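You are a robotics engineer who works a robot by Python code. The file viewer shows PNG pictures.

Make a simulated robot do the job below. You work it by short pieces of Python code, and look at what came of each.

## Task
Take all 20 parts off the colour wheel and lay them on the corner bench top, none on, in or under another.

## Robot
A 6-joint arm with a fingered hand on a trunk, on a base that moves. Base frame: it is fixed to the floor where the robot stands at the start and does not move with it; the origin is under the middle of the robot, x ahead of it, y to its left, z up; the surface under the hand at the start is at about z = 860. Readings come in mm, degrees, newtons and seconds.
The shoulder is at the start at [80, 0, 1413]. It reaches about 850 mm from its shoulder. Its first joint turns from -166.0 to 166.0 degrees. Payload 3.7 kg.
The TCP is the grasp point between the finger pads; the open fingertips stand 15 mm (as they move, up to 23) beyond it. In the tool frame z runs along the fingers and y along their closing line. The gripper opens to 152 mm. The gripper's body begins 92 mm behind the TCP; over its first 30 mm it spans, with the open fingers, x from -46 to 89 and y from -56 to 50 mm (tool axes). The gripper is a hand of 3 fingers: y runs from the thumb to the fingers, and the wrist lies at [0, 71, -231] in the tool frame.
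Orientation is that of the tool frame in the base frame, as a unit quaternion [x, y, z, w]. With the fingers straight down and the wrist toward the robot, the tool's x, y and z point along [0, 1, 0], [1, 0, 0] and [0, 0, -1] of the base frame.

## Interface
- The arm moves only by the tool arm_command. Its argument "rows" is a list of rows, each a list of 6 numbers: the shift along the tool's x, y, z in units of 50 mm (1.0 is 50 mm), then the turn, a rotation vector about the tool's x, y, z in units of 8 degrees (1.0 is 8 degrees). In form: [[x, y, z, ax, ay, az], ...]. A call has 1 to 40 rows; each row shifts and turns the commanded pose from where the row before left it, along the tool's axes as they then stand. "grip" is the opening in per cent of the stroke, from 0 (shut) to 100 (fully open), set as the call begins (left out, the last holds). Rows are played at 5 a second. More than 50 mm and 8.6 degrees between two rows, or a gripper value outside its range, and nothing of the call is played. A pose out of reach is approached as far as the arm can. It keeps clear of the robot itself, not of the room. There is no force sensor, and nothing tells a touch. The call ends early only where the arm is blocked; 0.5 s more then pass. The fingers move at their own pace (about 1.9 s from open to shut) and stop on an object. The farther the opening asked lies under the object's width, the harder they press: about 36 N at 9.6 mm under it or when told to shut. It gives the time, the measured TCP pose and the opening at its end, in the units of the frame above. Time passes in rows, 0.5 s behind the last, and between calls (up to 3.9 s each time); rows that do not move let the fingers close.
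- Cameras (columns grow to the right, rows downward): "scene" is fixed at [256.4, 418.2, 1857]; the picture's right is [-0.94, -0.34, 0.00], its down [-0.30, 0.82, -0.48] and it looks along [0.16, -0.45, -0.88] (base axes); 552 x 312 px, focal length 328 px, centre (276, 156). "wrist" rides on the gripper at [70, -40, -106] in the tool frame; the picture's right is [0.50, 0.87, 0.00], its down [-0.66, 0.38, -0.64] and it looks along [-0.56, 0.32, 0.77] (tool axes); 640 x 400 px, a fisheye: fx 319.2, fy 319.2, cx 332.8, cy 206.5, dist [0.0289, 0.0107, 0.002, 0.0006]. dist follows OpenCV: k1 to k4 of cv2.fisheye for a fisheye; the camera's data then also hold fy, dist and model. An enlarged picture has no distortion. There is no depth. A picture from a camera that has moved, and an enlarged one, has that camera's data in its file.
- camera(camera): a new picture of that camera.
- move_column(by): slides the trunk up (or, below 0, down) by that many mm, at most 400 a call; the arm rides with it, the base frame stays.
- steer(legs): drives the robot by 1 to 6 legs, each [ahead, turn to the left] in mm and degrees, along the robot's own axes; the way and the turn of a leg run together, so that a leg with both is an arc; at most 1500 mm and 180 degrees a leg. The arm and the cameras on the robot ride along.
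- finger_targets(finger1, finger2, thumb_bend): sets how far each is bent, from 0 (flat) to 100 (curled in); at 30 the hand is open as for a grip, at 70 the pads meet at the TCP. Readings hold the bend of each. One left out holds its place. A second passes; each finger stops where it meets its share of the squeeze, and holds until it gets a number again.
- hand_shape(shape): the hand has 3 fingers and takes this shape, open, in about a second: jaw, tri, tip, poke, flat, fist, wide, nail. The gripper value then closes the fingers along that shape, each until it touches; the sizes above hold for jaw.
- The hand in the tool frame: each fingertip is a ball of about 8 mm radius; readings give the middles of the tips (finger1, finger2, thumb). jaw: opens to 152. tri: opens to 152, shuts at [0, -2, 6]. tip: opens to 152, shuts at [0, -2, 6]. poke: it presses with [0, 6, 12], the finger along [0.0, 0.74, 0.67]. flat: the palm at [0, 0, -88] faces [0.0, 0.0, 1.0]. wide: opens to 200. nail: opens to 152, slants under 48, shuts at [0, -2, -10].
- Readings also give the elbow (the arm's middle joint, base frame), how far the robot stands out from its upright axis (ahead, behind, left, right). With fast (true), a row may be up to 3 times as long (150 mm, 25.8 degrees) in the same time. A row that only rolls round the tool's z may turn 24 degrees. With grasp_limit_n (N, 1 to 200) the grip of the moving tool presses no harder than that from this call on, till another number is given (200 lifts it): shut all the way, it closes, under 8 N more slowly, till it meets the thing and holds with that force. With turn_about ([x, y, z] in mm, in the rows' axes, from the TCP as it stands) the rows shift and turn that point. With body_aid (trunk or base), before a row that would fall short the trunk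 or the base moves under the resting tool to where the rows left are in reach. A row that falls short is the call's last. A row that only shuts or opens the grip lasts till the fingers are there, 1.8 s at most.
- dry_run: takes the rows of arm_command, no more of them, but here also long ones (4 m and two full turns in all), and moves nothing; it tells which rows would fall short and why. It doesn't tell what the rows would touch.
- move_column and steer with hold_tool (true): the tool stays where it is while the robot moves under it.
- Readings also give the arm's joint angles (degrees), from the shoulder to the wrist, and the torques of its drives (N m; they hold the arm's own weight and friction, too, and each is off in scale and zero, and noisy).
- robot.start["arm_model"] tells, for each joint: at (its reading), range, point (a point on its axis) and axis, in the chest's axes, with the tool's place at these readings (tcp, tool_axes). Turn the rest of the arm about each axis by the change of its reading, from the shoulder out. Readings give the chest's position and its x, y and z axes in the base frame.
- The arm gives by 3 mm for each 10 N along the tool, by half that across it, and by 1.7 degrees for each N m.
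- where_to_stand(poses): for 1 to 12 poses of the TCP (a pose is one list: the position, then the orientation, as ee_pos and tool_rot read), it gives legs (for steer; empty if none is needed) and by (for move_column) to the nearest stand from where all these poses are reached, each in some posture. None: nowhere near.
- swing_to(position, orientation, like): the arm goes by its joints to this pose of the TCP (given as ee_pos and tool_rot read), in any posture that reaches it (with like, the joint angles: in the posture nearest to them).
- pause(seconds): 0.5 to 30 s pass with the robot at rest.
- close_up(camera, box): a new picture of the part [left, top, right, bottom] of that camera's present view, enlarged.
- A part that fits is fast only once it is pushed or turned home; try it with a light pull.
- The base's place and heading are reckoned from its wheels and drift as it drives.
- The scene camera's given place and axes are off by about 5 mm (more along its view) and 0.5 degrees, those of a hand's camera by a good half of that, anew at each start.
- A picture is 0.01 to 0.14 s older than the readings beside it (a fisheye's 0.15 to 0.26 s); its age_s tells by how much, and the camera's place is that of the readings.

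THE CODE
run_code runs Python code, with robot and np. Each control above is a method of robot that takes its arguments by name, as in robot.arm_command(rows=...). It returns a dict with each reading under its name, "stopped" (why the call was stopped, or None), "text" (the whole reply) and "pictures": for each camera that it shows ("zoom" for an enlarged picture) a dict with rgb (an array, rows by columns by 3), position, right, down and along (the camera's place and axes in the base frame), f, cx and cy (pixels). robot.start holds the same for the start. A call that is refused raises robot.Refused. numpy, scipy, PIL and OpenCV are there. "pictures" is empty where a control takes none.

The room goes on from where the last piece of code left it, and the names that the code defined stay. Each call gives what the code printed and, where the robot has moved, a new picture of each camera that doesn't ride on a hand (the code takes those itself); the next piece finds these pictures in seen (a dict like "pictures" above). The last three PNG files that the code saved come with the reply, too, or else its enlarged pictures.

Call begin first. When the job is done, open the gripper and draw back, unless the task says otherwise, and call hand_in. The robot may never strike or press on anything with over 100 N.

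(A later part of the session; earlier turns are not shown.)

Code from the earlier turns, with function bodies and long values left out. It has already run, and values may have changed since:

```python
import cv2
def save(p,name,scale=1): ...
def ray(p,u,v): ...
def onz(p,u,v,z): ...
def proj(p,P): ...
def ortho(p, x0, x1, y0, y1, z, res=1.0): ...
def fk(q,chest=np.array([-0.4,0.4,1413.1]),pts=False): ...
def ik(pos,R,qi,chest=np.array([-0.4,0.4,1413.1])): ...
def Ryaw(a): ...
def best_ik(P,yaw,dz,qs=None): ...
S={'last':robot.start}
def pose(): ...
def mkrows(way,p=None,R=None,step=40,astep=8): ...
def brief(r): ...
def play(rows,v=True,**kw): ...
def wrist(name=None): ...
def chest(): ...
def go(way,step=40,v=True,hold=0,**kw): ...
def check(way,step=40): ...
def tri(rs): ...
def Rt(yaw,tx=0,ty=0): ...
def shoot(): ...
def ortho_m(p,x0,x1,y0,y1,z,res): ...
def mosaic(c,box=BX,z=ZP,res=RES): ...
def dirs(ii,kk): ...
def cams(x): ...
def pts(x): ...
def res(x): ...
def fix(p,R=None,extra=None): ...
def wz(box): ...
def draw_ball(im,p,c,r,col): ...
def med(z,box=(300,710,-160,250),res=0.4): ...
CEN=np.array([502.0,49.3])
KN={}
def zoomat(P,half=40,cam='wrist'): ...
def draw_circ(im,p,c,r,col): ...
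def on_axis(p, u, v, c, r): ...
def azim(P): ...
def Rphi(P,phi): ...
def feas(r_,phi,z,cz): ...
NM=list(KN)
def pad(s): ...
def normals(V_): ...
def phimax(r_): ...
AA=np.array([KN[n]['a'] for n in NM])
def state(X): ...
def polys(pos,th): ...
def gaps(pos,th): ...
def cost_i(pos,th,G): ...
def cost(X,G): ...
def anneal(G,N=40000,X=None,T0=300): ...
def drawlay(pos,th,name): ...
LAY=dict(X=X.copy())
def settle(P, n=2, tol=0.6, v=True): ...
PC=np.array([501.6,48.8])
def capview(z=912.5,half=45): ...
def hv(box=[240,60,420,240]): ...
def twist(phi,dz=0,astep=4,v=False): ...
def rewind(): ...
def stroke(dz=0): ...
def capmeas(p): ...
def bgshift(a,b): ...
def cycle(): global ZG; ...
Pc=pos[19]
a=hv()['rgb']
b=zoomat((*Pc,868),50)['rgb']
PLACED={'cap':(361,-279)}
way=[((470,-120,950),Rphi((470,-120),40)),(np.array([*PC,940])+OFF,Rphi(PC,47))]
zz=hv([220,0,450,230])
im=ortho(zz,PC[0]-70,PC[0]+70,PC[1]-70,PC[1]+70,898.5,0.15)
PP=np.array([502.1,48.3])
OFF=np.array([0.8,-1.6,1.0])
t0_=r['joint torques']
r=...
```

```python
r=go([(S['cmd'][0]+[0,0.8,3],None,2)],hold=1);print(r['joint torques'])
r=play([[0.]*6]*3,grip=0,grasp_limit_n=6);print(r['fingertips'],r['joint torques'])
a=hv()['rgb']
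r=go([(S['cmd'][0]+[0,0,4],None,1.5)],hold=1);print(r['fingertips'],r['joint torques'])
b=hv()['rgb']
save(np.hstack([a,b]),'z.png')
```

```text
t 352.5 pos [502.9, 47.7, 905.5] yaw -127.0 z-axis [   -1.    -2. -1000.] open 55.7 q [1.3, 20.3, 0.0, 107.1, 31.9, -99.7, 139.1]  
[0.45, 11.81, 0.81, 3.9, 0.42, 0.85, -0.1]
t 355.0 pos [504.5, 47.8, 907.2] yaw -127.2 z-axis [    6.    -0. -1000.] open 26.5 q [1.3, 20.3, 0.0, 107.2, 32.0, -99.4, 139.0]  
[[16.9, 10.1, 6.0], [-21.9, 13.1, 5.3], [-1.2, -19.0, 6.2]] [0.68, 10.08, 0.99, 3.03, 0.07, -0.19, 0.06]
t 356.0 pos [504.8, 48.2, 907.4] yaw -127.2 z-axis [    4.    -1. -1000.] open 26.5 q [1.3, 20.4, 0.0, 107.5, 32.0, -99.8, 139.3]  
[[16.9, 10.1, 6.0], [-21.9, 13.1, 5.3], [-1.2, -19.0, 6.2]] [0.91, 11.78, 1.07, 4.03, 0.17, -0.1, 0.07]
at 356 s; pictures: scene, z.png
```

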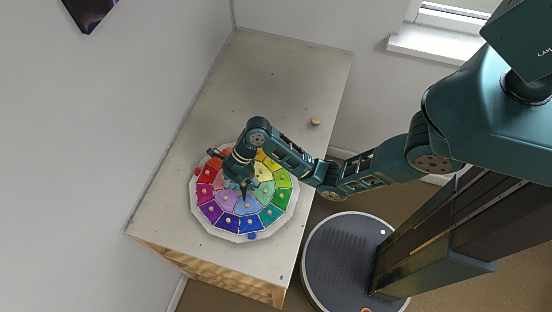

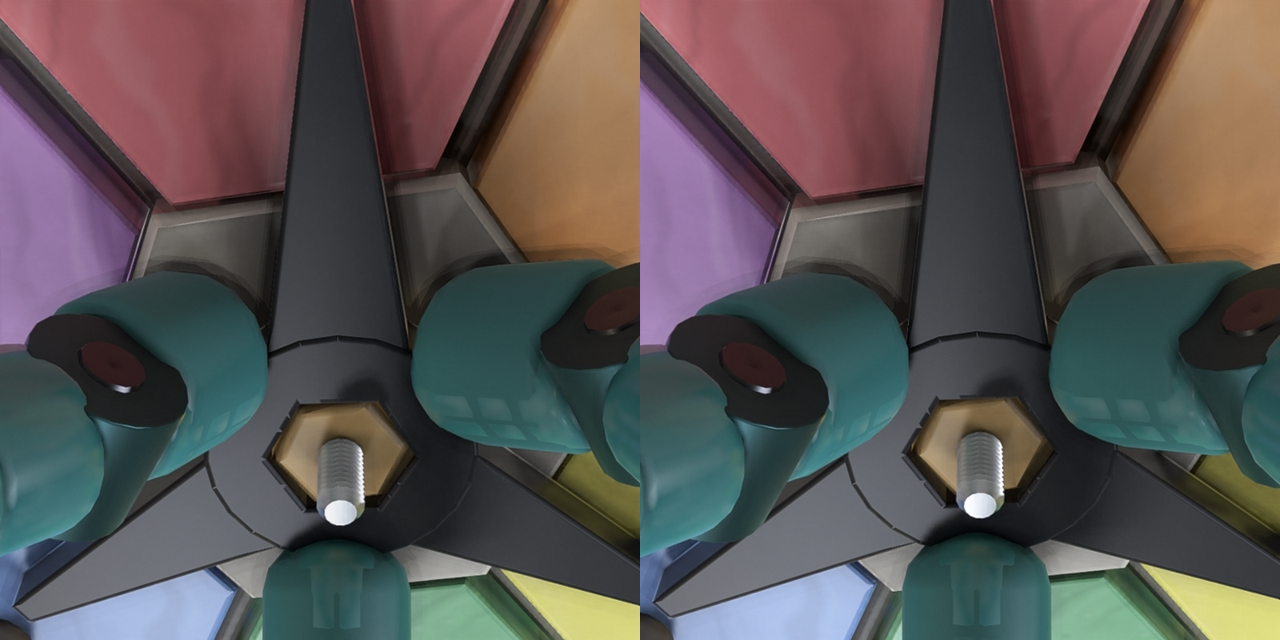

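```python
r=go([(S['cmd'][0]+[0,0,4],None,1.3)],hold=1);print(r['fingertips'],r['joint torques'])
c=hv()['rgb']
save(np.hstack([b,c]),'z.png')
```

```text
t 357.5 pos [503.2, 46.7, 912.1] yaw -127.2 z-axis [    4.    -1. -1000.] open 24.9 q [1.4, 20.8, 0.0, 108.0, 32.1, -100.6, 139.8]  
[[14.4, 7.7, 3.6], [-20.0, 11.1, 3.6], [0.4, -14.0, 3.6]] [0.63, 12.13, 1.32, 3.79, 0.42, 0.54, 0.01]
at 357 s; pictures: scene, z.png
```

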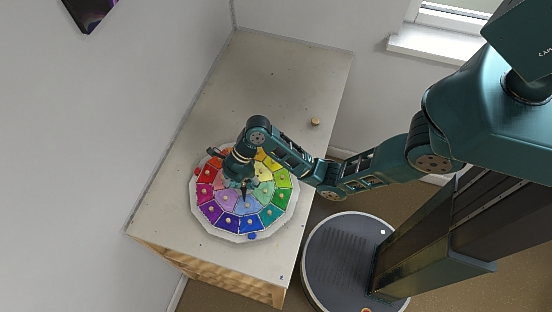

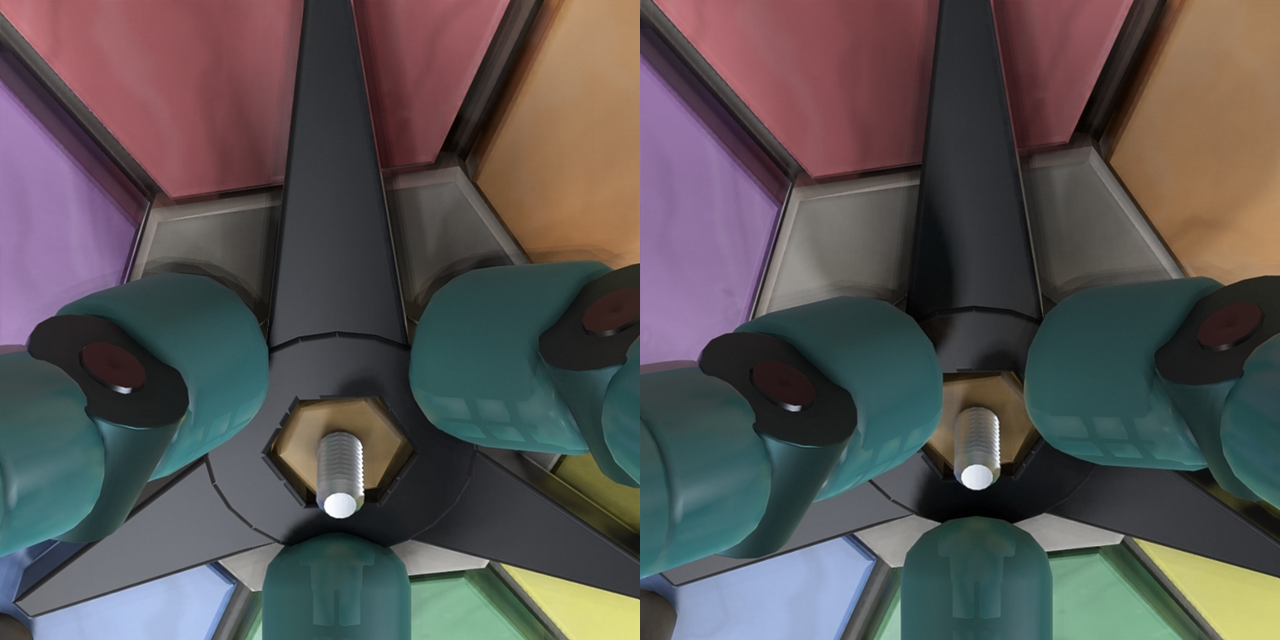

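```python
play([[0.]*6],grip=30)
go([(np.array([*PP,945])+OFF,None,15)],hold=1)
r=robot.hand_shape(shape='nail');S['last']=r
r=play([[0.]*6]*3,grip=31);print(r['fingertips'])
r=play([[0.]*6]*3);print(r['fingertips'])
r=go([(np.array([*PP,905])+OFF,None,8)],hold=2);t0_=r['joint torques'];print(t0_,r['fingertips'])
save(hv([220,60,450,290]),'z.png',1.4)
```

```text
t 358.6 pos [503.2, 47.0, 912.2] yaw -127.2 z-axis [    4.    -1. -1000.] open 45.5 q [1.3, 20.8, 0.0, 108.0, 32.1, -100.6, 139.8]  
t 359.6 pos [504.4, 45.4, 944.5] yaw -127.2 z-axis [    4.     1. -1000.] open 45.8 q [1.5, 23.7, 0.0, 111.1, 32.9, -105.8, 143.0]  
t 363.4 pos [504.3, 45.5, 944.2] yaw -127.2 z-axis [    4.    -1. -1000.] open 46.8 q [1.5, 23.7, 0.0, 111.1, 32.9, -105.8, 143.0]  
[[26.8, 16.2, -10.1], [-27.0, 16.0, -10.0], [-0.1, -31.5, -9.9]]
t 364.1 pos [504.3, 45.5, 944.2] yaw -127.2 z-axis [    4.    -1. -1000.] open 46.8 q [1.5, 23.7, 0.0, 111.1, 32.9, -105.8, 143.0]  
[[26.8, 16.2, -10.1], [-27.0, 16.0, -10.0], [-0.1, -31.5, -9.9]]
t 365.6 pos [503.4, 47.1, 904.6] yaw -127.1 z-axis [    2.    -1. -1000.] open 47.1 q [1.5, 20.0, 0.0, 107.0, 32.0, -99.2, 138.7]  
[1.32, 11.66, 1.22, 4.28, 0.36, 0.59, -0.16] [[26.8, 16.2, -10.1], [-27.0, 16.0, -10.0], [-0.1, -31.5, -9.9]]
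at 366 s; pictures: scene, z.png
```

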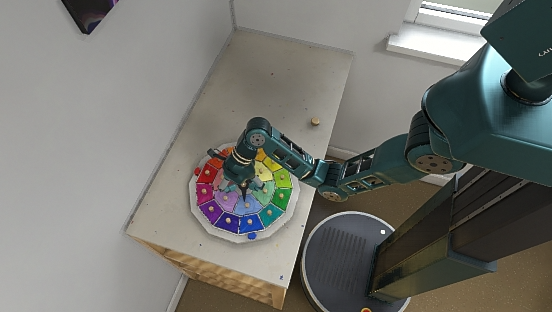

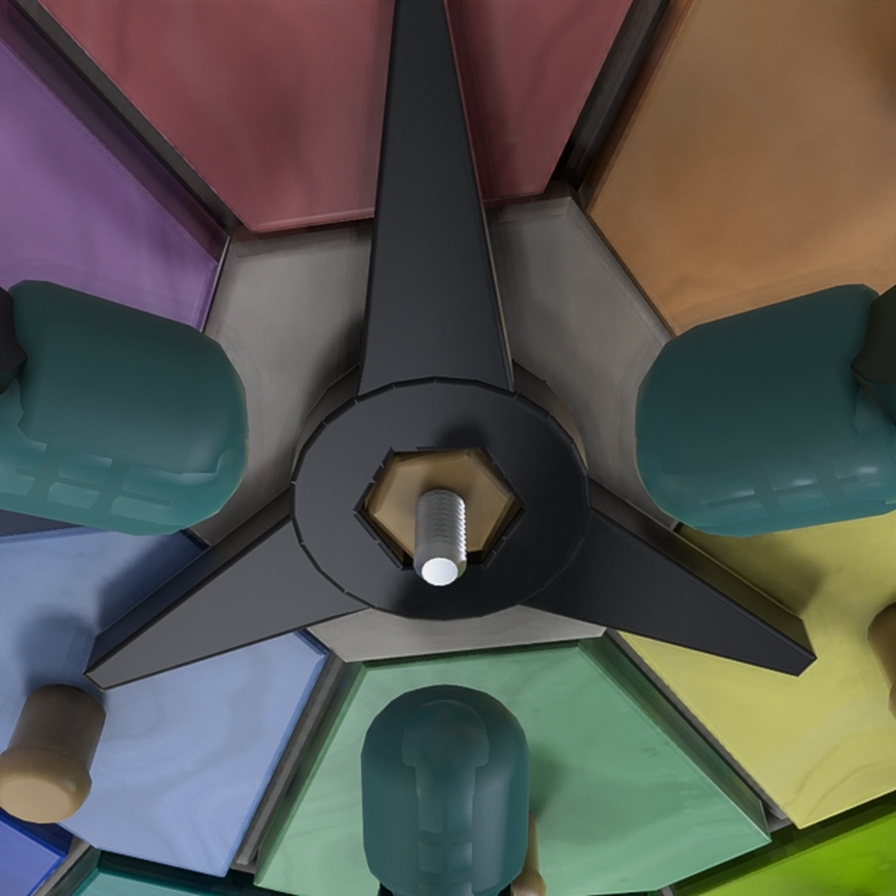

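```python
r=go([(S['cmd'][0]+[-1.2,1.4,-9],None,3)],hold=2);t0_=r['joint torques'];print(t0_)
for i in range(10):
    r=go([(S['cmd'][0]-[0,0,1],None,2)],hold=1,v=False);print(S['cmd'][0][2].round(1),r['ee_pos'],r['joint torques'],r['fingertips'])
    if r['joint torques'][1]<t0_[1]-0.8 and r['joint torques'][3]<t0_[3]-0.7: break
save(hv([220,60,450,290]),'z.png',1.4);save(zoomat((502,49.3,900),26,'scene'),'s.png',1.5)
```

```text
t 366.9 pos [502.0, 49.2, 895.0] yaw -127.0 z-axis [    4.    -1. -1000.] open 47.1 q [1.1, 19.3, 0.0, 106.1, 31.7, -97.7, 138.1]  
[1.07, 11.65, 1.14, 4.3, 0.23, 0.56, -0.05]
896.0 [501.5, 49.8, 894.5] [0.76, 11.21, 1.06, 3.91, 0.21, 0.63, -0.1] [[26.8, 16.2, -10.1], [-27.0, 16.0, -10.0], [-0.1, -31.5, -9.9]]
895.0 [502.5, 48.6, 891.8] [0.86, 11.41, 1.47, 3.64, 0.21, 0.64, -0.13] [[26.8, 16.2, -10.1], [-27.0, 16.0, -10.0], [-0.1, -31.5, -9.9]]
894.0 [502.5, 48.6, 891.7] [1.09, 11.85, 1.49, 3.85, 0.26, 0.48, -0.11] [[26.8, 16.2, -10.1], [-27.0, 16.0, -10.0], [-0.1, -31.5, -9.9]]
893.0 [502.5, 48.2, 891.5] [1.56, 11.67, 0.81, 4.29, 0.26, 0.52, -0.16] [[26.8, 16.2, -10.1], [-27.0, 16.0, -10.0], [-0.1, -31.5, -9.9]]
892.0 [502.2, 49.0, 890.4] [0.55, 11.54, 1.33, 3.96, 0.25, 0.55, -0.12] [[26.8, 16.2, -10.1], [-27.0, 16.0, -10.0], [-0.1, -31.5, -9.9]]
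891.0 [501.0, 48.4, 889.7] [0.86, 11.29, 0.95, 3.57, 0.19, 0.48, -0.14] [[26.8, 16.2, -10.1], [-27.0, 16.0, -10.0], [-0.1, -31.5, -9.9]]
890.0 [501.4, 48.6, 889.4] [1.44, 10.41, 1.37, 3.71, 0.21, 0.45, -0.05] [[28.5, 16.3, -10.0], [-27.7, 16.1, -10.1], [-0.1, -31.5, -9.9]]
889.0 [501.4, 48.4, 889.2] [1.53, 10.52, 1.19, 2.56, -0.21, 0.37, -0.23] [[27.5, 15.6, -9.4], [-27.7, 16.1, -10.1], [-0.1, -31.5, -9.9]]
at 372 s; pictures: scene, z.png, s.png
```

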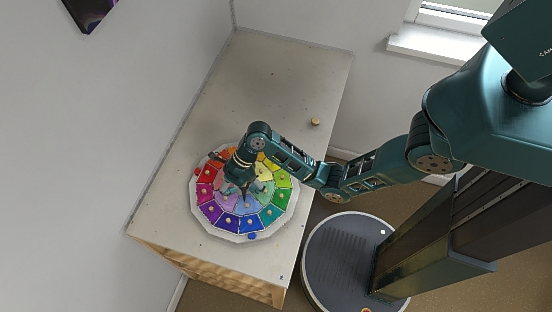

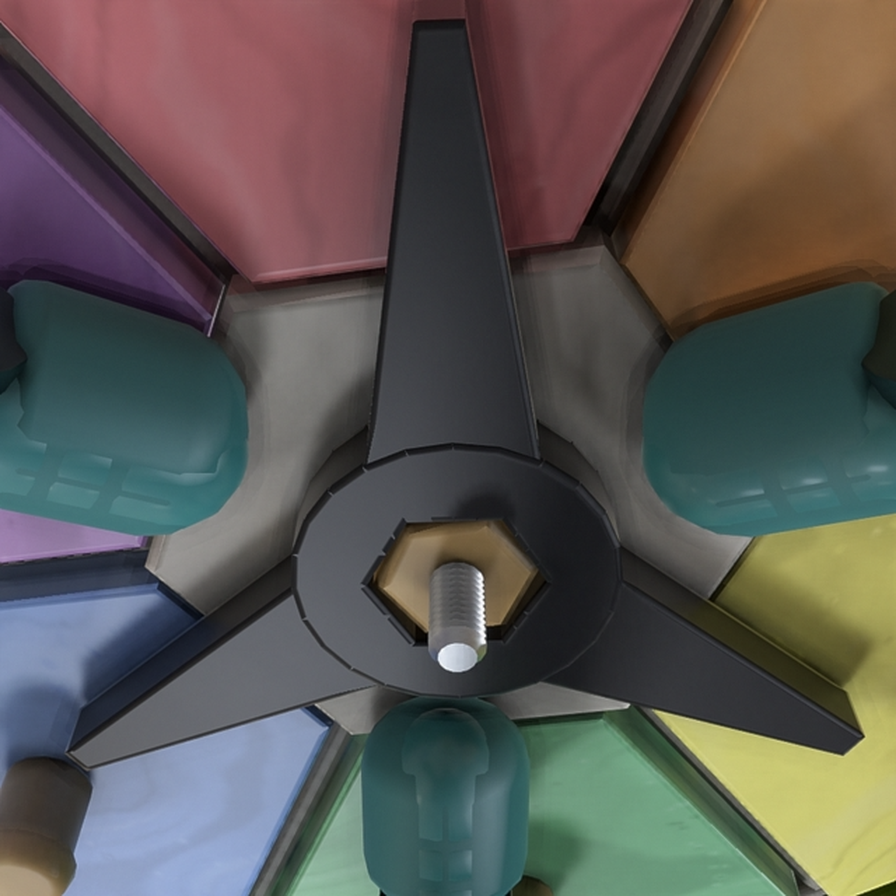

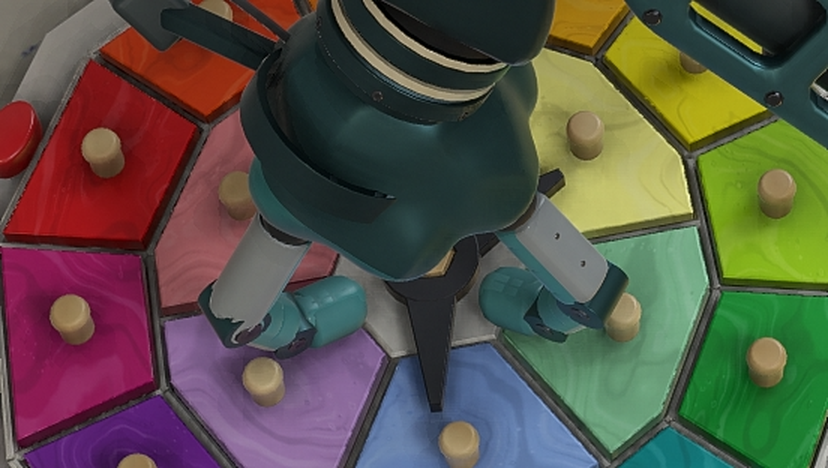

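```python
go([(S['cmd'][0]+[0,-0.8,0.8],None,2)],v=False)
r=play([[0.]*6]*3,grip=0,grasp_limit_n=5);print(r['fingertips'],r['joint torques'])
bx=[240,80,430,270]
a=hv(bx)['rgb']
r=go([(S['cmd'][0]+[0,0,5],None,1.7)],hold=1);print(r['fingertips'],r['joint torques'])
b=hv(bx)['rgb']
save(np.hstack([a,b]),'z.png')
```

```text
t 373.3 pos [501.8, 47.1, 888.1] yaw -127.1 z-axis [    4.    -1. -1000.] open 30.3 q [1.4, 18.7, 0.0, 105.4, 31.7, -96.6, 137.3]  
[[18.9, 10.9, -10.7], [-21.9, 13.7, -10.3], [0.0, -21.9, -10.2]] [0.94, 11.07, 1.11, 3.14, 0.09, 0.41, -0.11]
t 374.5 pos [503.3, 47.1, 893.2] yaw -127.0 z-axis [    4.    -1. -1000.] open 28.8 q [1.4, 19.1, 0.0, 105.9, 31.8, -97.4, 137.7]  
[[18.1, 10.5, -9.6], [-20.9, 11.9, -9.8], [-0.2, -22.5, -11.0]] [0.79, 12.12, 1.19, 3.95, 0.37, 0.99, -0.16]
at 375 s; pictures: scene, z.png
```

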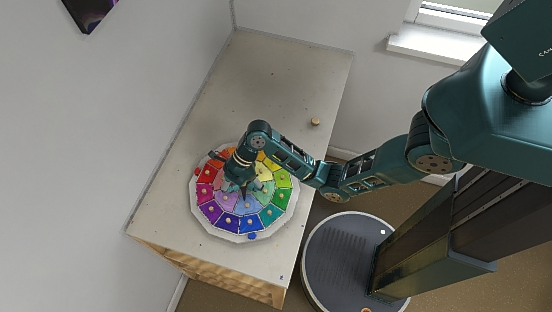

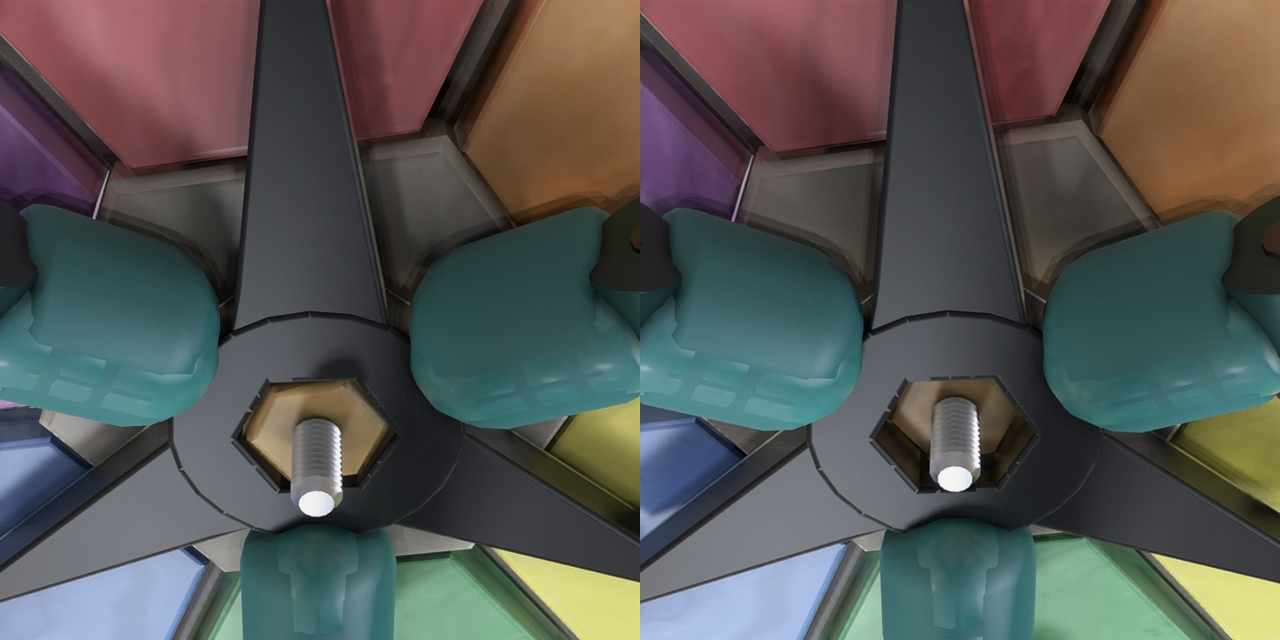

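```python
r=go([(S['cmd'][0]+[0,0,8],None,1.7)],hold=1);print(r['fingertips'],r['joint torques'])
a=hv(bx)['rgb']
r=go([(S['cmd'][0]+[0,0,16],None,3),(S['cmd'][0]+[0,0,35],None,6)],hold=1);print(r['fingertips'],r['joint torques'])
b=hv(bx)['rgb']
save(np.hstack([a,b]),'z.png')
```

```text
t 376.2 pos [502.8, 47.0, 901.0] yaw -127.1 z-axis [    4.    -1. -1000.] open 28.7 q [1.4, 19.7, 0.0, 106.8, 31.9, -98.7, 138.5]  
[[18.1, 10.5, -9.6], [-21.8, 12.3, -10.9], [0.4, -21.7, -10.4]] [0.46, 11.55, 1.17, 3.64, 0.24, 0.58, -0.15]
t 378.6 pos [501.4, 48.4, 936.6] yaw -127.1 z-axis [    4.    -1. -1000.] open 28.4 q [1.3, 22.9, 0.0, 110.7, 32.6, -104.6, 142.4]  
[[18.1, 10.5, -9.6], [-20.0, 12.3, -10.4], [0.4, -21.7, -10.4]] [0.64, 12.78, 1.02, 4.03, 0.25, 0.47, -0.09]
at 379 s; pictures: scene, z.png
```

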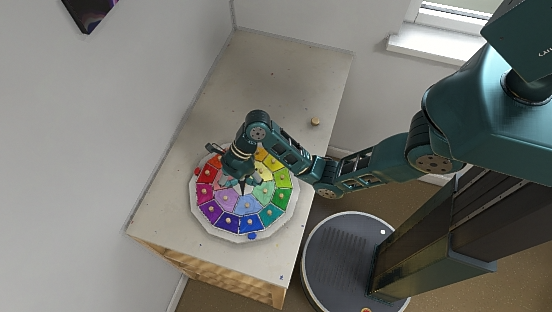

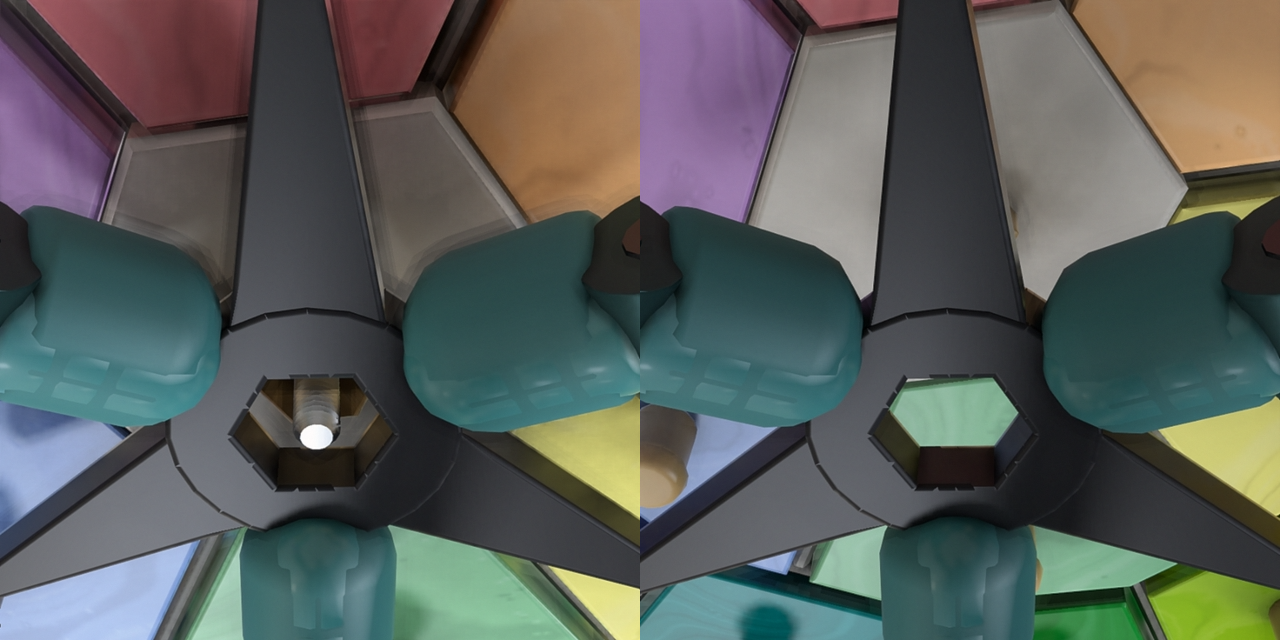

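```python
AA[18]=-6
FIX={19:(np.hypot(361-80,279),azim((361,-279)))}
def cost(X,G):
    pos,th,_,_=state(X);a,b=cost_i(pos,th,G)
    return a.sum()/2+b.sum()+3*max(0,250-np.linalg.norm(pos[18]-CEN))**2+10*((pos[19]-[361,-279])**2).sum()
X,c=anneal(19,40000,LAY['X'].copy(),T0=15);pos,th,fp,fl=state(X);g,edge,wh=gaps(pos,th);print(c,g.min(),edge.min(),wh.min(),np.linalg.norm(pos[18]-CEN),pos[18],fl[18],pos[19])
drawlay(pos,th,'lay.png')
```

```text
1.1519491645858009 18.753624922582162 21.56164788850498 19.011732882552877 475.7789117084013 [ 533.77 -425.42] 29.193563635268475 [ 361.02 -279.33]
at 379 s; pictures: lay.png
```

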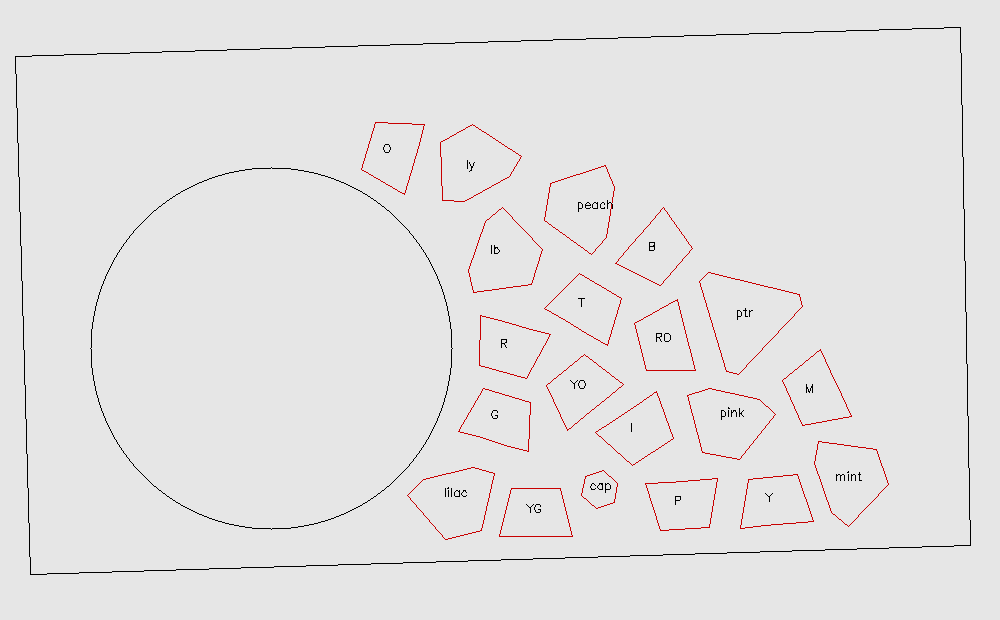

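```python
LAY['X']=X.copy()
Pp=pos[18]
way=[((520,-180,945),Rphi((520,-180),38),25),((*Pp,935),Rphi(Pp,fl[18]),25),((*Pp,868),None,10)];print(check(way))
r=go(way,hold=3);print(r['fingertips']);t0_=r['joint torques'];print(t0_)
e=np.array([*Pp,868])-pose()[0];print(e)
r=go([(S['cmd'][0]+e*[1,1,0]+[0,0,e[2]-5],None,2.5)],hold=1);t0_=r['joint torques'];print(t0_)
for i in range(8):
    r=go([(S['cmd'][0]-[0,0,1],None,2)],hold=1,v=False);print(S['cmd'][0][2].round(1),r['ee_pos'],r['joint torques'],r['fingertips'])
    if r['joint torques'][1]<t0_[1]-1.0 and r['joint torques'][3]<t0_[3]-0.5: break
save(hv([220,60,450,290]),'z.png',1.2)
```

```text
every row is in reach
t 385.0 pos [529.0, -424.5, 867.0] yaw 165.5 z-axis [    0.     0. -1000.] open 28.9 q [47.0, 54.2, 0.0, 33.6, 24.9, -55.2, 139.1]  
[[18.1, 10.5, -9.6], [-20.9, 12.0, -9.6], [0.4, -21.7, -10.4]]
[0.88, 18.39, 0.98, 4.76, 0.18, 0.55, -0.08]
[ 4.77 -0.92  1.  ]
t 386.3 pos [532.8, -425.8, 862.9] yaw 165.5 z-axis [    0.     0. -1000.] open 28.9 q [46.7, 56.5, 0.0, 27.8, 25.8, -51.9, 137.6]  
[1.27, 18.38, 1.1, 4.84, 0.17, 0.52, -0.07]
863.0 [532.6, -426.3, 862.4] [1.27, 19.08, 1.19, 4.45, 0.1, 0.47, -0.12] [[18.0, 10.8, -10.9], [-20.4, 12.3, -11.7], [-0.4, -21.6, -11.4]]
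862.0 [534.1, -426.1, 860.2] [0.76, 18.16, 1.2, 4.45, 0.15, 0.49, -0.1] [[17.6, 10.4, -10.6], [-20.0, 11.8, -10.9], [-0.4, -21.6, -11.4]]
861.0 [532.9, -425.8, 857.7] [1.04, 18.44, 0.96, 4.15, 0.12, 0.47, -0.06] [[18.2, 9.8, -11.4], [-20.0, 11.8, -10.9], [0.4, -22.1, -9.9]]
860.0 [533.0, -425.4, 857.7] [0.65, 18.2, 1.15, 4.29, 0.16, 0.44, -0.12] [[18.1, 10.4, -9.2], [-20.9, 11.9, -10.1], [0.4, -22.1, -9.9]]
859.0 [533.1, -425.4, 857.4] [0.7, 17.85, 1.21, 3.47, -0.01, 0.46, -0.13] [[18.1, 10.4, -9.2], [-20.9, 11.9, -10.1], [-0.7, -22.0, -11.0]]
858.0 [532.8, -425.0, 857.2] [1.01, 16.99, 0.95, 3.21, 0.11, 0.34, -0.1] [[18.5, 10.7, -10.9], [-20.2, 12.0, -11.3], [-0.7, -22.0, -11.0]]
at 392 s; pictures: scene, z.png
```

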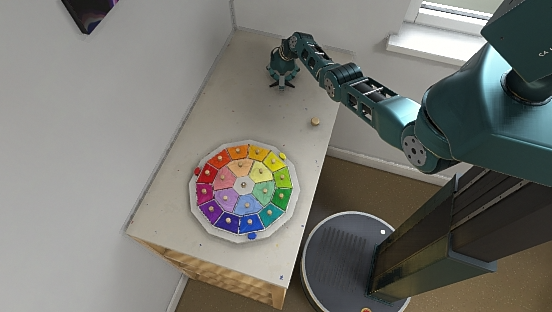

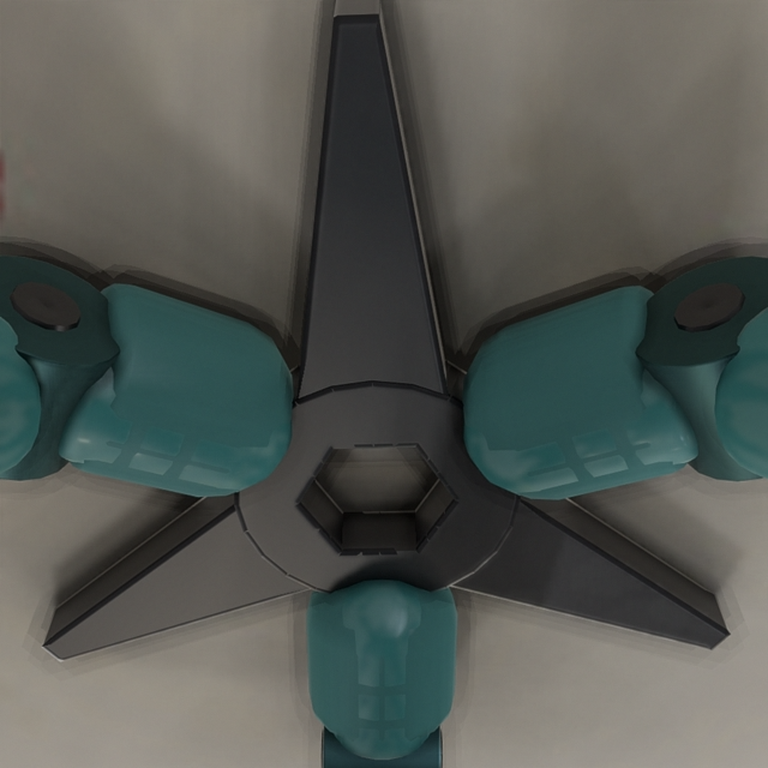

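```python
go([(S['cmd'][0]+[0,0,2.5],None,2)],hold=1,v=False)
r=play([[0.]*6]*3,grip=28);print(r['fingertips'])
go([(S['cmd'][0]+[0,0,15],None,5),(S['cmd'][0]+[0,0,85],None,20)],hold=2)
save(zoomat((*Pp,868),110),'z.png')
r=robot.hand_shape(shape='tri');S['last']=r
r=play([[0.]*6]*2,grip=22);print(r['fingertips'])
PLACED['ptr']=tuple(Pp)
```

```text
t 394.7 pos [533.0, -427.3, 857.8] yaw 165.5 z-axis [    0.     0. -1000.] open 41.2 q [46.7, 57.5, 0.0, 24.8, 26.6, -50.0, 136.4]  
[[25.0, 14.0, -10.2], [-26.7, 14.6, -9.8], [-0.5, -28.6, -9.5]]
t 396.6 pos [533.5, -425.9, 942.4] yaw 165.5 z-axis [    0.     0. -1000.] open 41.2 q [46.8, 54.6, 0.0, 49.5, 21.4, -70.0, 146.6]  
t 400.4 pos [533.7, -426.0, 942.3] yaw 165.5 z-axis [    0.     0. -1000.] open 33.1 q [46.7, 54.7, 0.0, 49.3, 21.4, -70.0, 146.6]  
[[21.1, 11.9, 5.5], [-21.7, 12.3, 5.8], [0.4, -25.2, 5.3]]
at 400 s; pictures: scene, z.png
```

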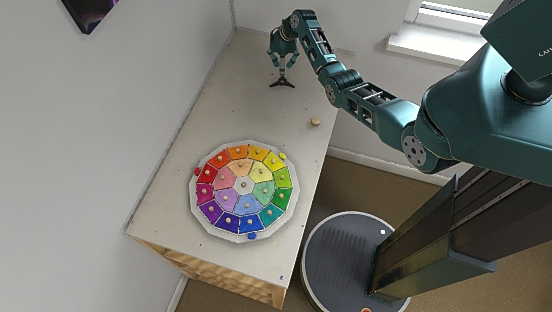

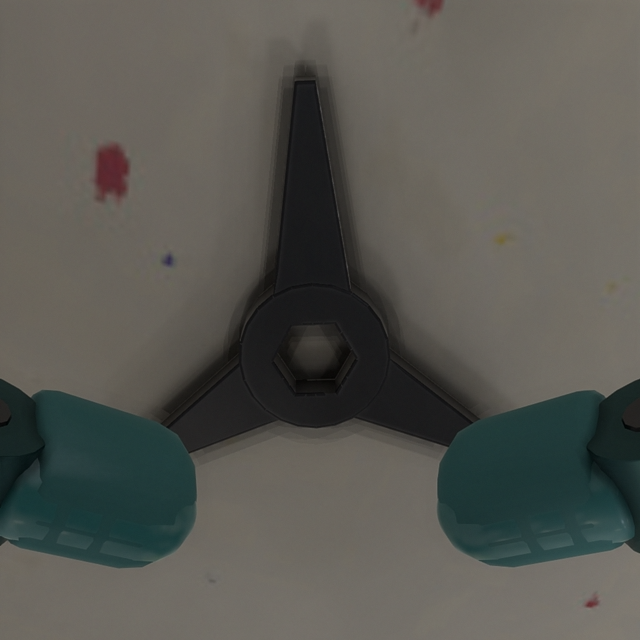

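```python
SHIFT=np.array([0.1,-0.9]); ZT=955
def polar(p,R):
    az=azim(p);yaw=np.degrees(np.arctan2(R[1,1],R[0,1]))
    return np.array([np.hypot(p[0]-80,p[1]),az,(yaw+180-az+180)%360-180,p[2]])
def arc(P,phi,z,step=45):
    a=polar(*S['cmd']);b=np.array([np.hypot(P[0]-80,P[1]),azim(P),phi,z])
    L=np.hypot(b[0]-a[0],np.radians(b[1]-a[1])*max(a[0],b[0]));n=max(2,int(np.ceil(max(L/step,abs(b[1]+b[2]-a[1]-a[2])/7)*1.25)))
    way=[]
    for s_ in np.arange(1,n+1)/n:
        s_=0.6*s_+0.4*(3*s_*s_-2*s_**3)
        c=a+(b-a)*s_;p=(80+c[0]*np.cos(np.radians(c[1])),c[0]*np.sin(np.radians(c[1])),c[3])
        way.append((p,Rphi(p,c[2]),49))
    return way
def travel(P,phi,z,**kw):
    way=arc(P,phi,z);p,R=S['cmd']
    t=robot.dry_run(rows=mkrows(way,p,R))['text'].split('\n')[0]
    if 'every' not in t: raise RuntimeError(t)
    return go(way,v=False,**kw)
def approach(n):
    i=NM.index(n);P=KN[n]['p']+SHIFT
    travel(P,fp[i],ZT-5,grip=22)
    go([((*P,922),None,15)],hold=2,v=False)
    e=np.array([*P,922])-pose()[0]
    r=go([(np.array([*P,907])+e*0.9,None,6)],hold=2,v=False)
    e=np.array([*P,906.8])-pose()[0]
    if np.abs(e).max()>1.0: r=go([(S['cmd'][0]+e*0.7,None,6)],hold=1,v=False)
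    print(n,'at',r['ee_pos'],'err',(pose()[0]-[*P,906.8]).round(1),'open',r['opening'],r['joint torques'])
    return r
r=approach('mint')
zz=hv([250,80,420,250]);im=zz['rgb'].copy();P=KN['mint']['p']+SHIFT
for r_,h in [(6,888.5),(6.8,904),(4.7,906.5)]: draw_circ(im,zz,(*P,h),r_,(0,255,0))
save(im,'z.png',1.3)
```

```text
mint at [429.4, 46.3, 907.6] err [-0.7  0.1  0.8] open 32.9 [0.48, 8.94, 0.89, 3.44, 0.14, 0.65, -0.08]
at 406 s; pictures: scene, z.png
```

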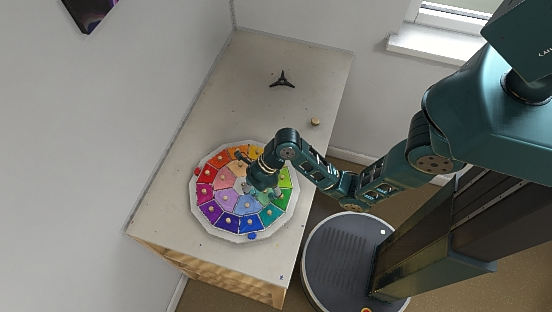

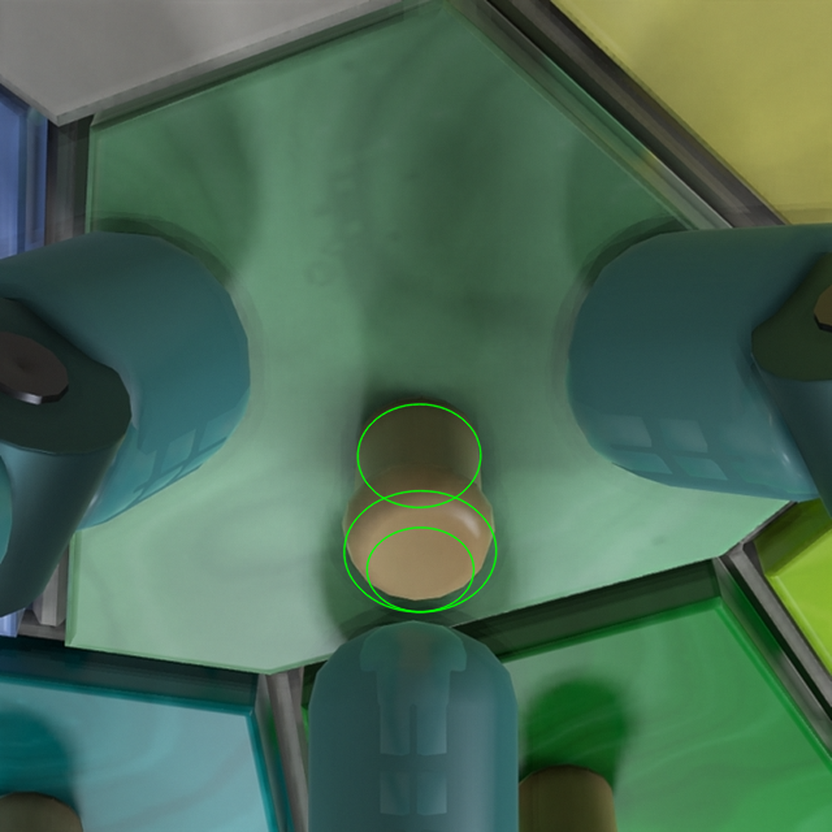

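```python
BX2=[215,40,455,280]
def grasp(n):
    r=play([[0.]*6]*2,grip=0,grasp_limit_n=8,v=False);t0_=r['joint torques'];S['zg']=r['ee_pos'][2];o0=r['opening']
    a=hv(BX2)
    r=go([(S['cmd'][0]+[0,0,5],None,1.7)],hold=0,v=False)
    d=np.array(r['joint torques'])-t0_
    print(n,'grip',o0,r['opening'],'zg',S['zg'],'dtorque',d[[1,3]].round(1),r['fingertips'])
    if d[1]>2.8 and d[3]>2: raise RuntimeError('load')
    r=go([(S['cmd'][0]+[0,0,10],None,3.4),((*S['cmd'][0][:2],ZT-5),None,12)],hold=1,v=False)
    b=hv(BX2);print('lifted',r['ee_pos'],r['opening'],r['fingertips'])
    return a,b
a,b=grasp('mint');save(np.hstack([a['rgb'],b['rgb']]),'z.png')
```

```text
mint grip 8.4 8.4 zg 907.6 dtorque [0.8 0.7] [[10.0, 5.7, 5.8], [-12.3, 6.6, 6.4], [-0.7, -10.8, 6.8]]
lifted [430.4, 45.0, 949.2] 8.4 [[10.0, 5.7, 5.8], [-12.3, 6.6, 6.4], [-0.7, -10.8, 6.8]]
at 411 s; pictures: scene, z.png
```

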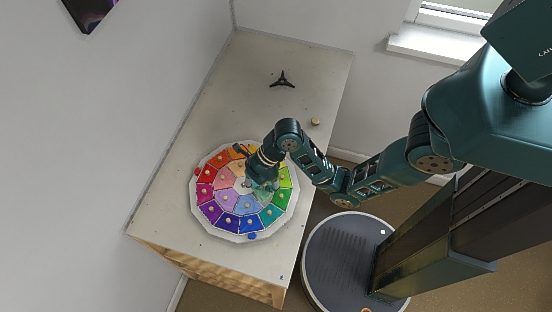

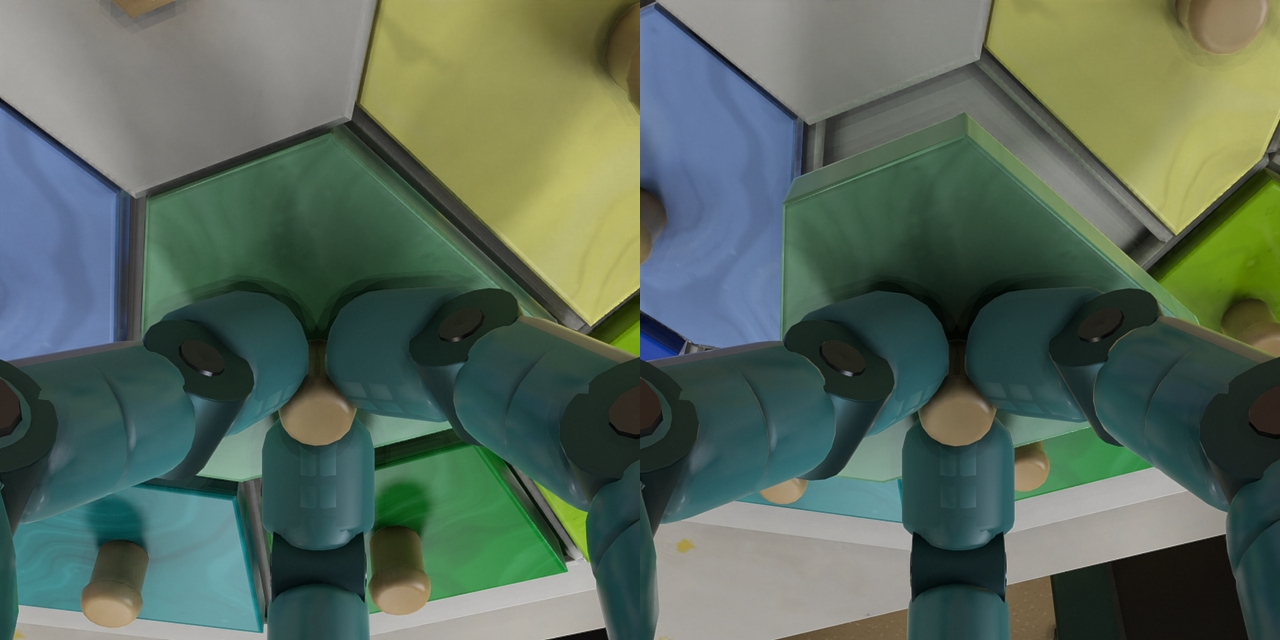

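```python
i=NM.index('mint');print(pos[i],fl[i])
r=travel((385,-480),fl[i],ZT-5,hold=2);brief(r);print(r['stands out'])
zs=robot.close_up(camera='scene',box=[220,0,460,130])['pictures']['zoom'];save(zs,'s.png',2)
wp=fix(wrist());save(ortho(wp,150,650,-750,-250,859,0.7),'o.png')
```

```text
[ 370.27 -524.47] 30.961745898921485
t 415.4 pos [378.9, -478.5, 947.6] yaw 153.1 z-axis [    0.     0. -1000.] open 8.0 q [62.1, 42.6, 0.0, 75.3, 21.9, -83.9, 149.3]  
[436.0, 268.0, 304.0, 588.0]
at 415 s; pictures: scene, s.png, o.png
```

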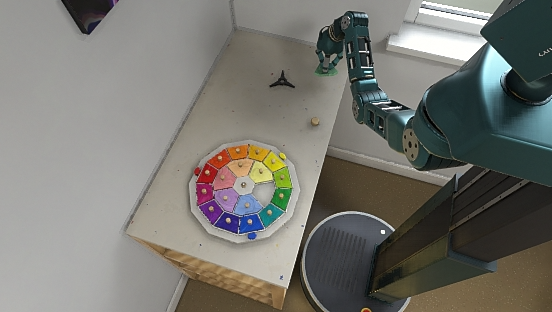

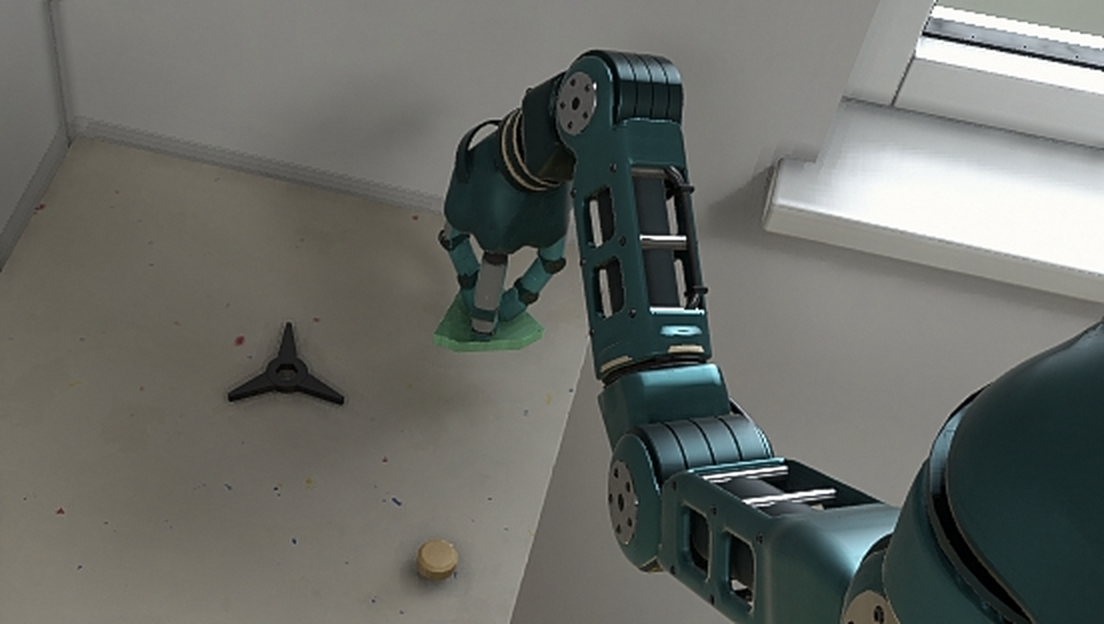

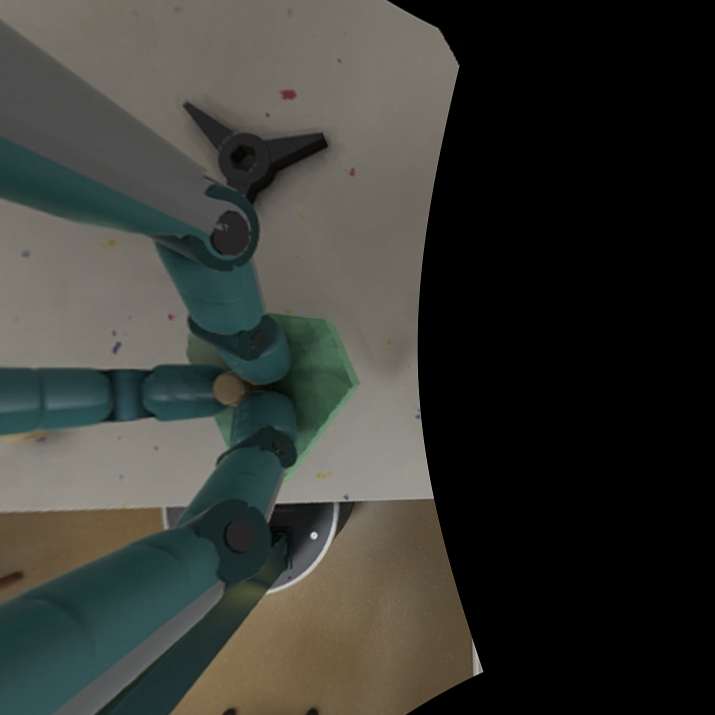

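```python
ref_=onz(zs,287/2,372/2,867);print('pointer by scene',ref_)
print('cap by scene',onz(zs,437/2,555/2,874))
for uv in [(80,137),(250,176),(430,213)]: print(onz(zs,uv[0]/2,uv[1]/2,859))
for uv in [(765,228),(780,160)]:
    d=ray(zs,uv[0]/2,uv[1]/2);print([ (zs['position']+d*(yy-zs['position'][1])/d[1]).round(0) for yy in(-620,-670)])
```

```text
pointer by scene [ 532.98 -423.5   867.  ]
cap by scene [ 356.69 -278.93  874.  ]
[ 819.69 -641.48  859.  ]
[ 647.9  -646.68  859.  ]
[ 474.15 -657.33  859.  ]
[array([ 187., -620.,  965.]), array([ 183., -670.,  922.])]
[array([ 195., -620., 1032.]), array([ 192., -670.,  992.])]
at 415 s; pictures: none, as the robot has not moved
```

```python
def above(n,z1=900):
    i=NM.index(n);P=pos[i]
    travel(P,fl[i],ZT-5)
    go([((*P,z1+10),None,15)],hold=2,v=False)
    e=np.array([*P,z1+10])-pose()[0]
    r=go([(np.array([*P,z1])+e,None,6)],hold=1,v=False)
    print(n,'above',r['ee_pos'],'target',P.round(1),r['opening'],r['joint torques'],r['stands out'])
    return r
r=above('mint');t0_=r['joint torques']
for k in range(12):
    r=go([(S['cmd'][0]-[0,0,1.5],None,2)],hold=1,v=False);print(S['cmd'][0][2].round(1),r['ee_pos'],r['joint torques'])
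    if r['joint torques'][1]<t0_[1]-1.2 and r['joint torques'][3]<t0_[3]-0.7: break
save(hv(BX2),'z.png')
```

```text
mint above [369.5, -523.5, 900.3] target [ 370.3 -524.5] 8.3 [1.12, 17.49, 1.37, 4.68, 0.19, 0.54, -0.12] [426.0, 268.0, 304.0, 634.0]
900.5 [369.5, -524.1, 899.6] [1.14, 17.52, 1.38, 4.93, 0.23, 0.55, -0.07]
899.0 [370.5, -524.3, 896.7] [1.26, 18.16, 0.93, 4.6, 0.2, 0.57, -0.1]
897.5 [369.7, -524.9, 894.8] [0.92, 18.35, 0.94, 4.5, 0.22, 0.64, -0.16]
896.0 [370.2, -524.4, 894.2] [1.04, 17.87, 1.1, 4.73, 0.16, 0.53, -0.14]
894.5 [370.3, -523.9, 891.7] [1.14, 17.89, 0.92, 4.49, 0.19, 0.58, -0.11]
893.0 [369.5, -524.2, 890.7] [0.64, 17.78, 1.28, 5.13, 0.17, 0.6, -0.1]
891.5 [369.4, -523.9, 890.3] [0.73, 17.96, 1.08, 4.84, 0.23, 0.58, -0.05]
890.0 [369.5, -524.6, 887.5] [0.72, 17.95, 0.8, 4.64, 0.16, 0.55, -0.07]
888.5 [369.3, -523.0, 887.8] [1.17, 17.13, 1.27, 3.86, 0.12, 0.51, -0.15]
887.0 [369.2, -522.9, 887.8] [0.45, 15.11, 1.13, 3.28, 0.01, 0.34, -0.07]
at 428 s; pictures: scene, z.png
```

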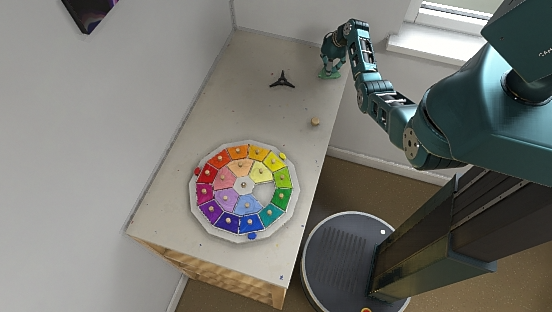

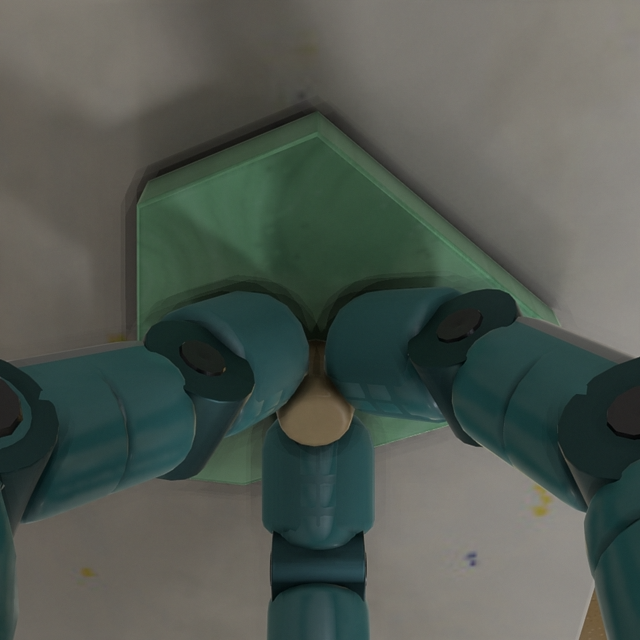

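```python
def release(n):
    play([[0.]*6]*2,grip=22,v=False)
    r=go([(S['cmd'][0]+[0,0,20],None,7),((*S['cmd'][0][:2],ZT-5),None,22)],hold=1,v=False)
    PLACED[n]=tuple(pos[NM.index(n)])
    return hv([200,0,470,270])
def place(n):
    r=above(n,896);t0_=r['joint torques'];zt=S['zg']-19.5
    P=pos[NM.index(n)]
    e=np.array([*P,zt-0.7])-pose()[0];e[:2]*=0.5
    r=go([(S['cmd'][0]+e,None,2.2)],hold=1,v=False)
    for k in range(3):
        d=np.array(r['joint torques'])-t0_
        if d[1]+1.5*d[3]<-1.3: break
        r=go([(S['cmd'][0]-[0,0,1],None,2)],hold=1,v=False)
    d=np.array(r['joint torques'])-t0_
    print(n,'down',r['ee_pos'],'expected',round(zt,1),'steps',k,'dtorque',d[[1,3]].round(1),r['opening'])
    return release(n)
def job(n):
    approach(n);a,b=grasp(n)
    if not 4<S['last']['opening']<16: raise RuntimeError('grip')
    c=place(n);return np.hstack([a['rgb'],b['rgb'],c['rgb']])
go([(S['cmd'][0]+[0,0,2],None,2)],v=False)
c=release('mint');save(c,'m.png',0.7)
save(job('M'),'z.png',0.7)
```

```text
M at [608.1, 113.8, 907.8] err [-0.3 -0.4  1. ] open 33.7 [0.87, 16.13, 1.2, 4.5, 0.25, 0.49, -0.09]
M grip 9.5 9.9 zg 908.0 dtorque [0.8 0.4] [[11.6, 7.3, 4.7], [-10.7, 6.8, 5.2], [0.6, -8.5, 5.3]]
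lifted [608.7, 113.8, 949.6] 10.0 [[11.6, 7.3, 4.7], [-10.8, 6.1, 6.1], [-0.1, -9.6, 5.3]]
M above [457.8, -494.6, 896.8] target [ 457.8 -494.1] 10.0 [0.97, 17.72, 1.24, 4.82, 0.04, 0.64, -0.13] [512.0, 268.0, 304.0, 605.0]
M down [458.2, -494.9, 887.8] expected 888.5 steps 1 dtorque [-0.2 -1.2] 10.1
at 456 s; pictures: scene, m.png, z.png
```

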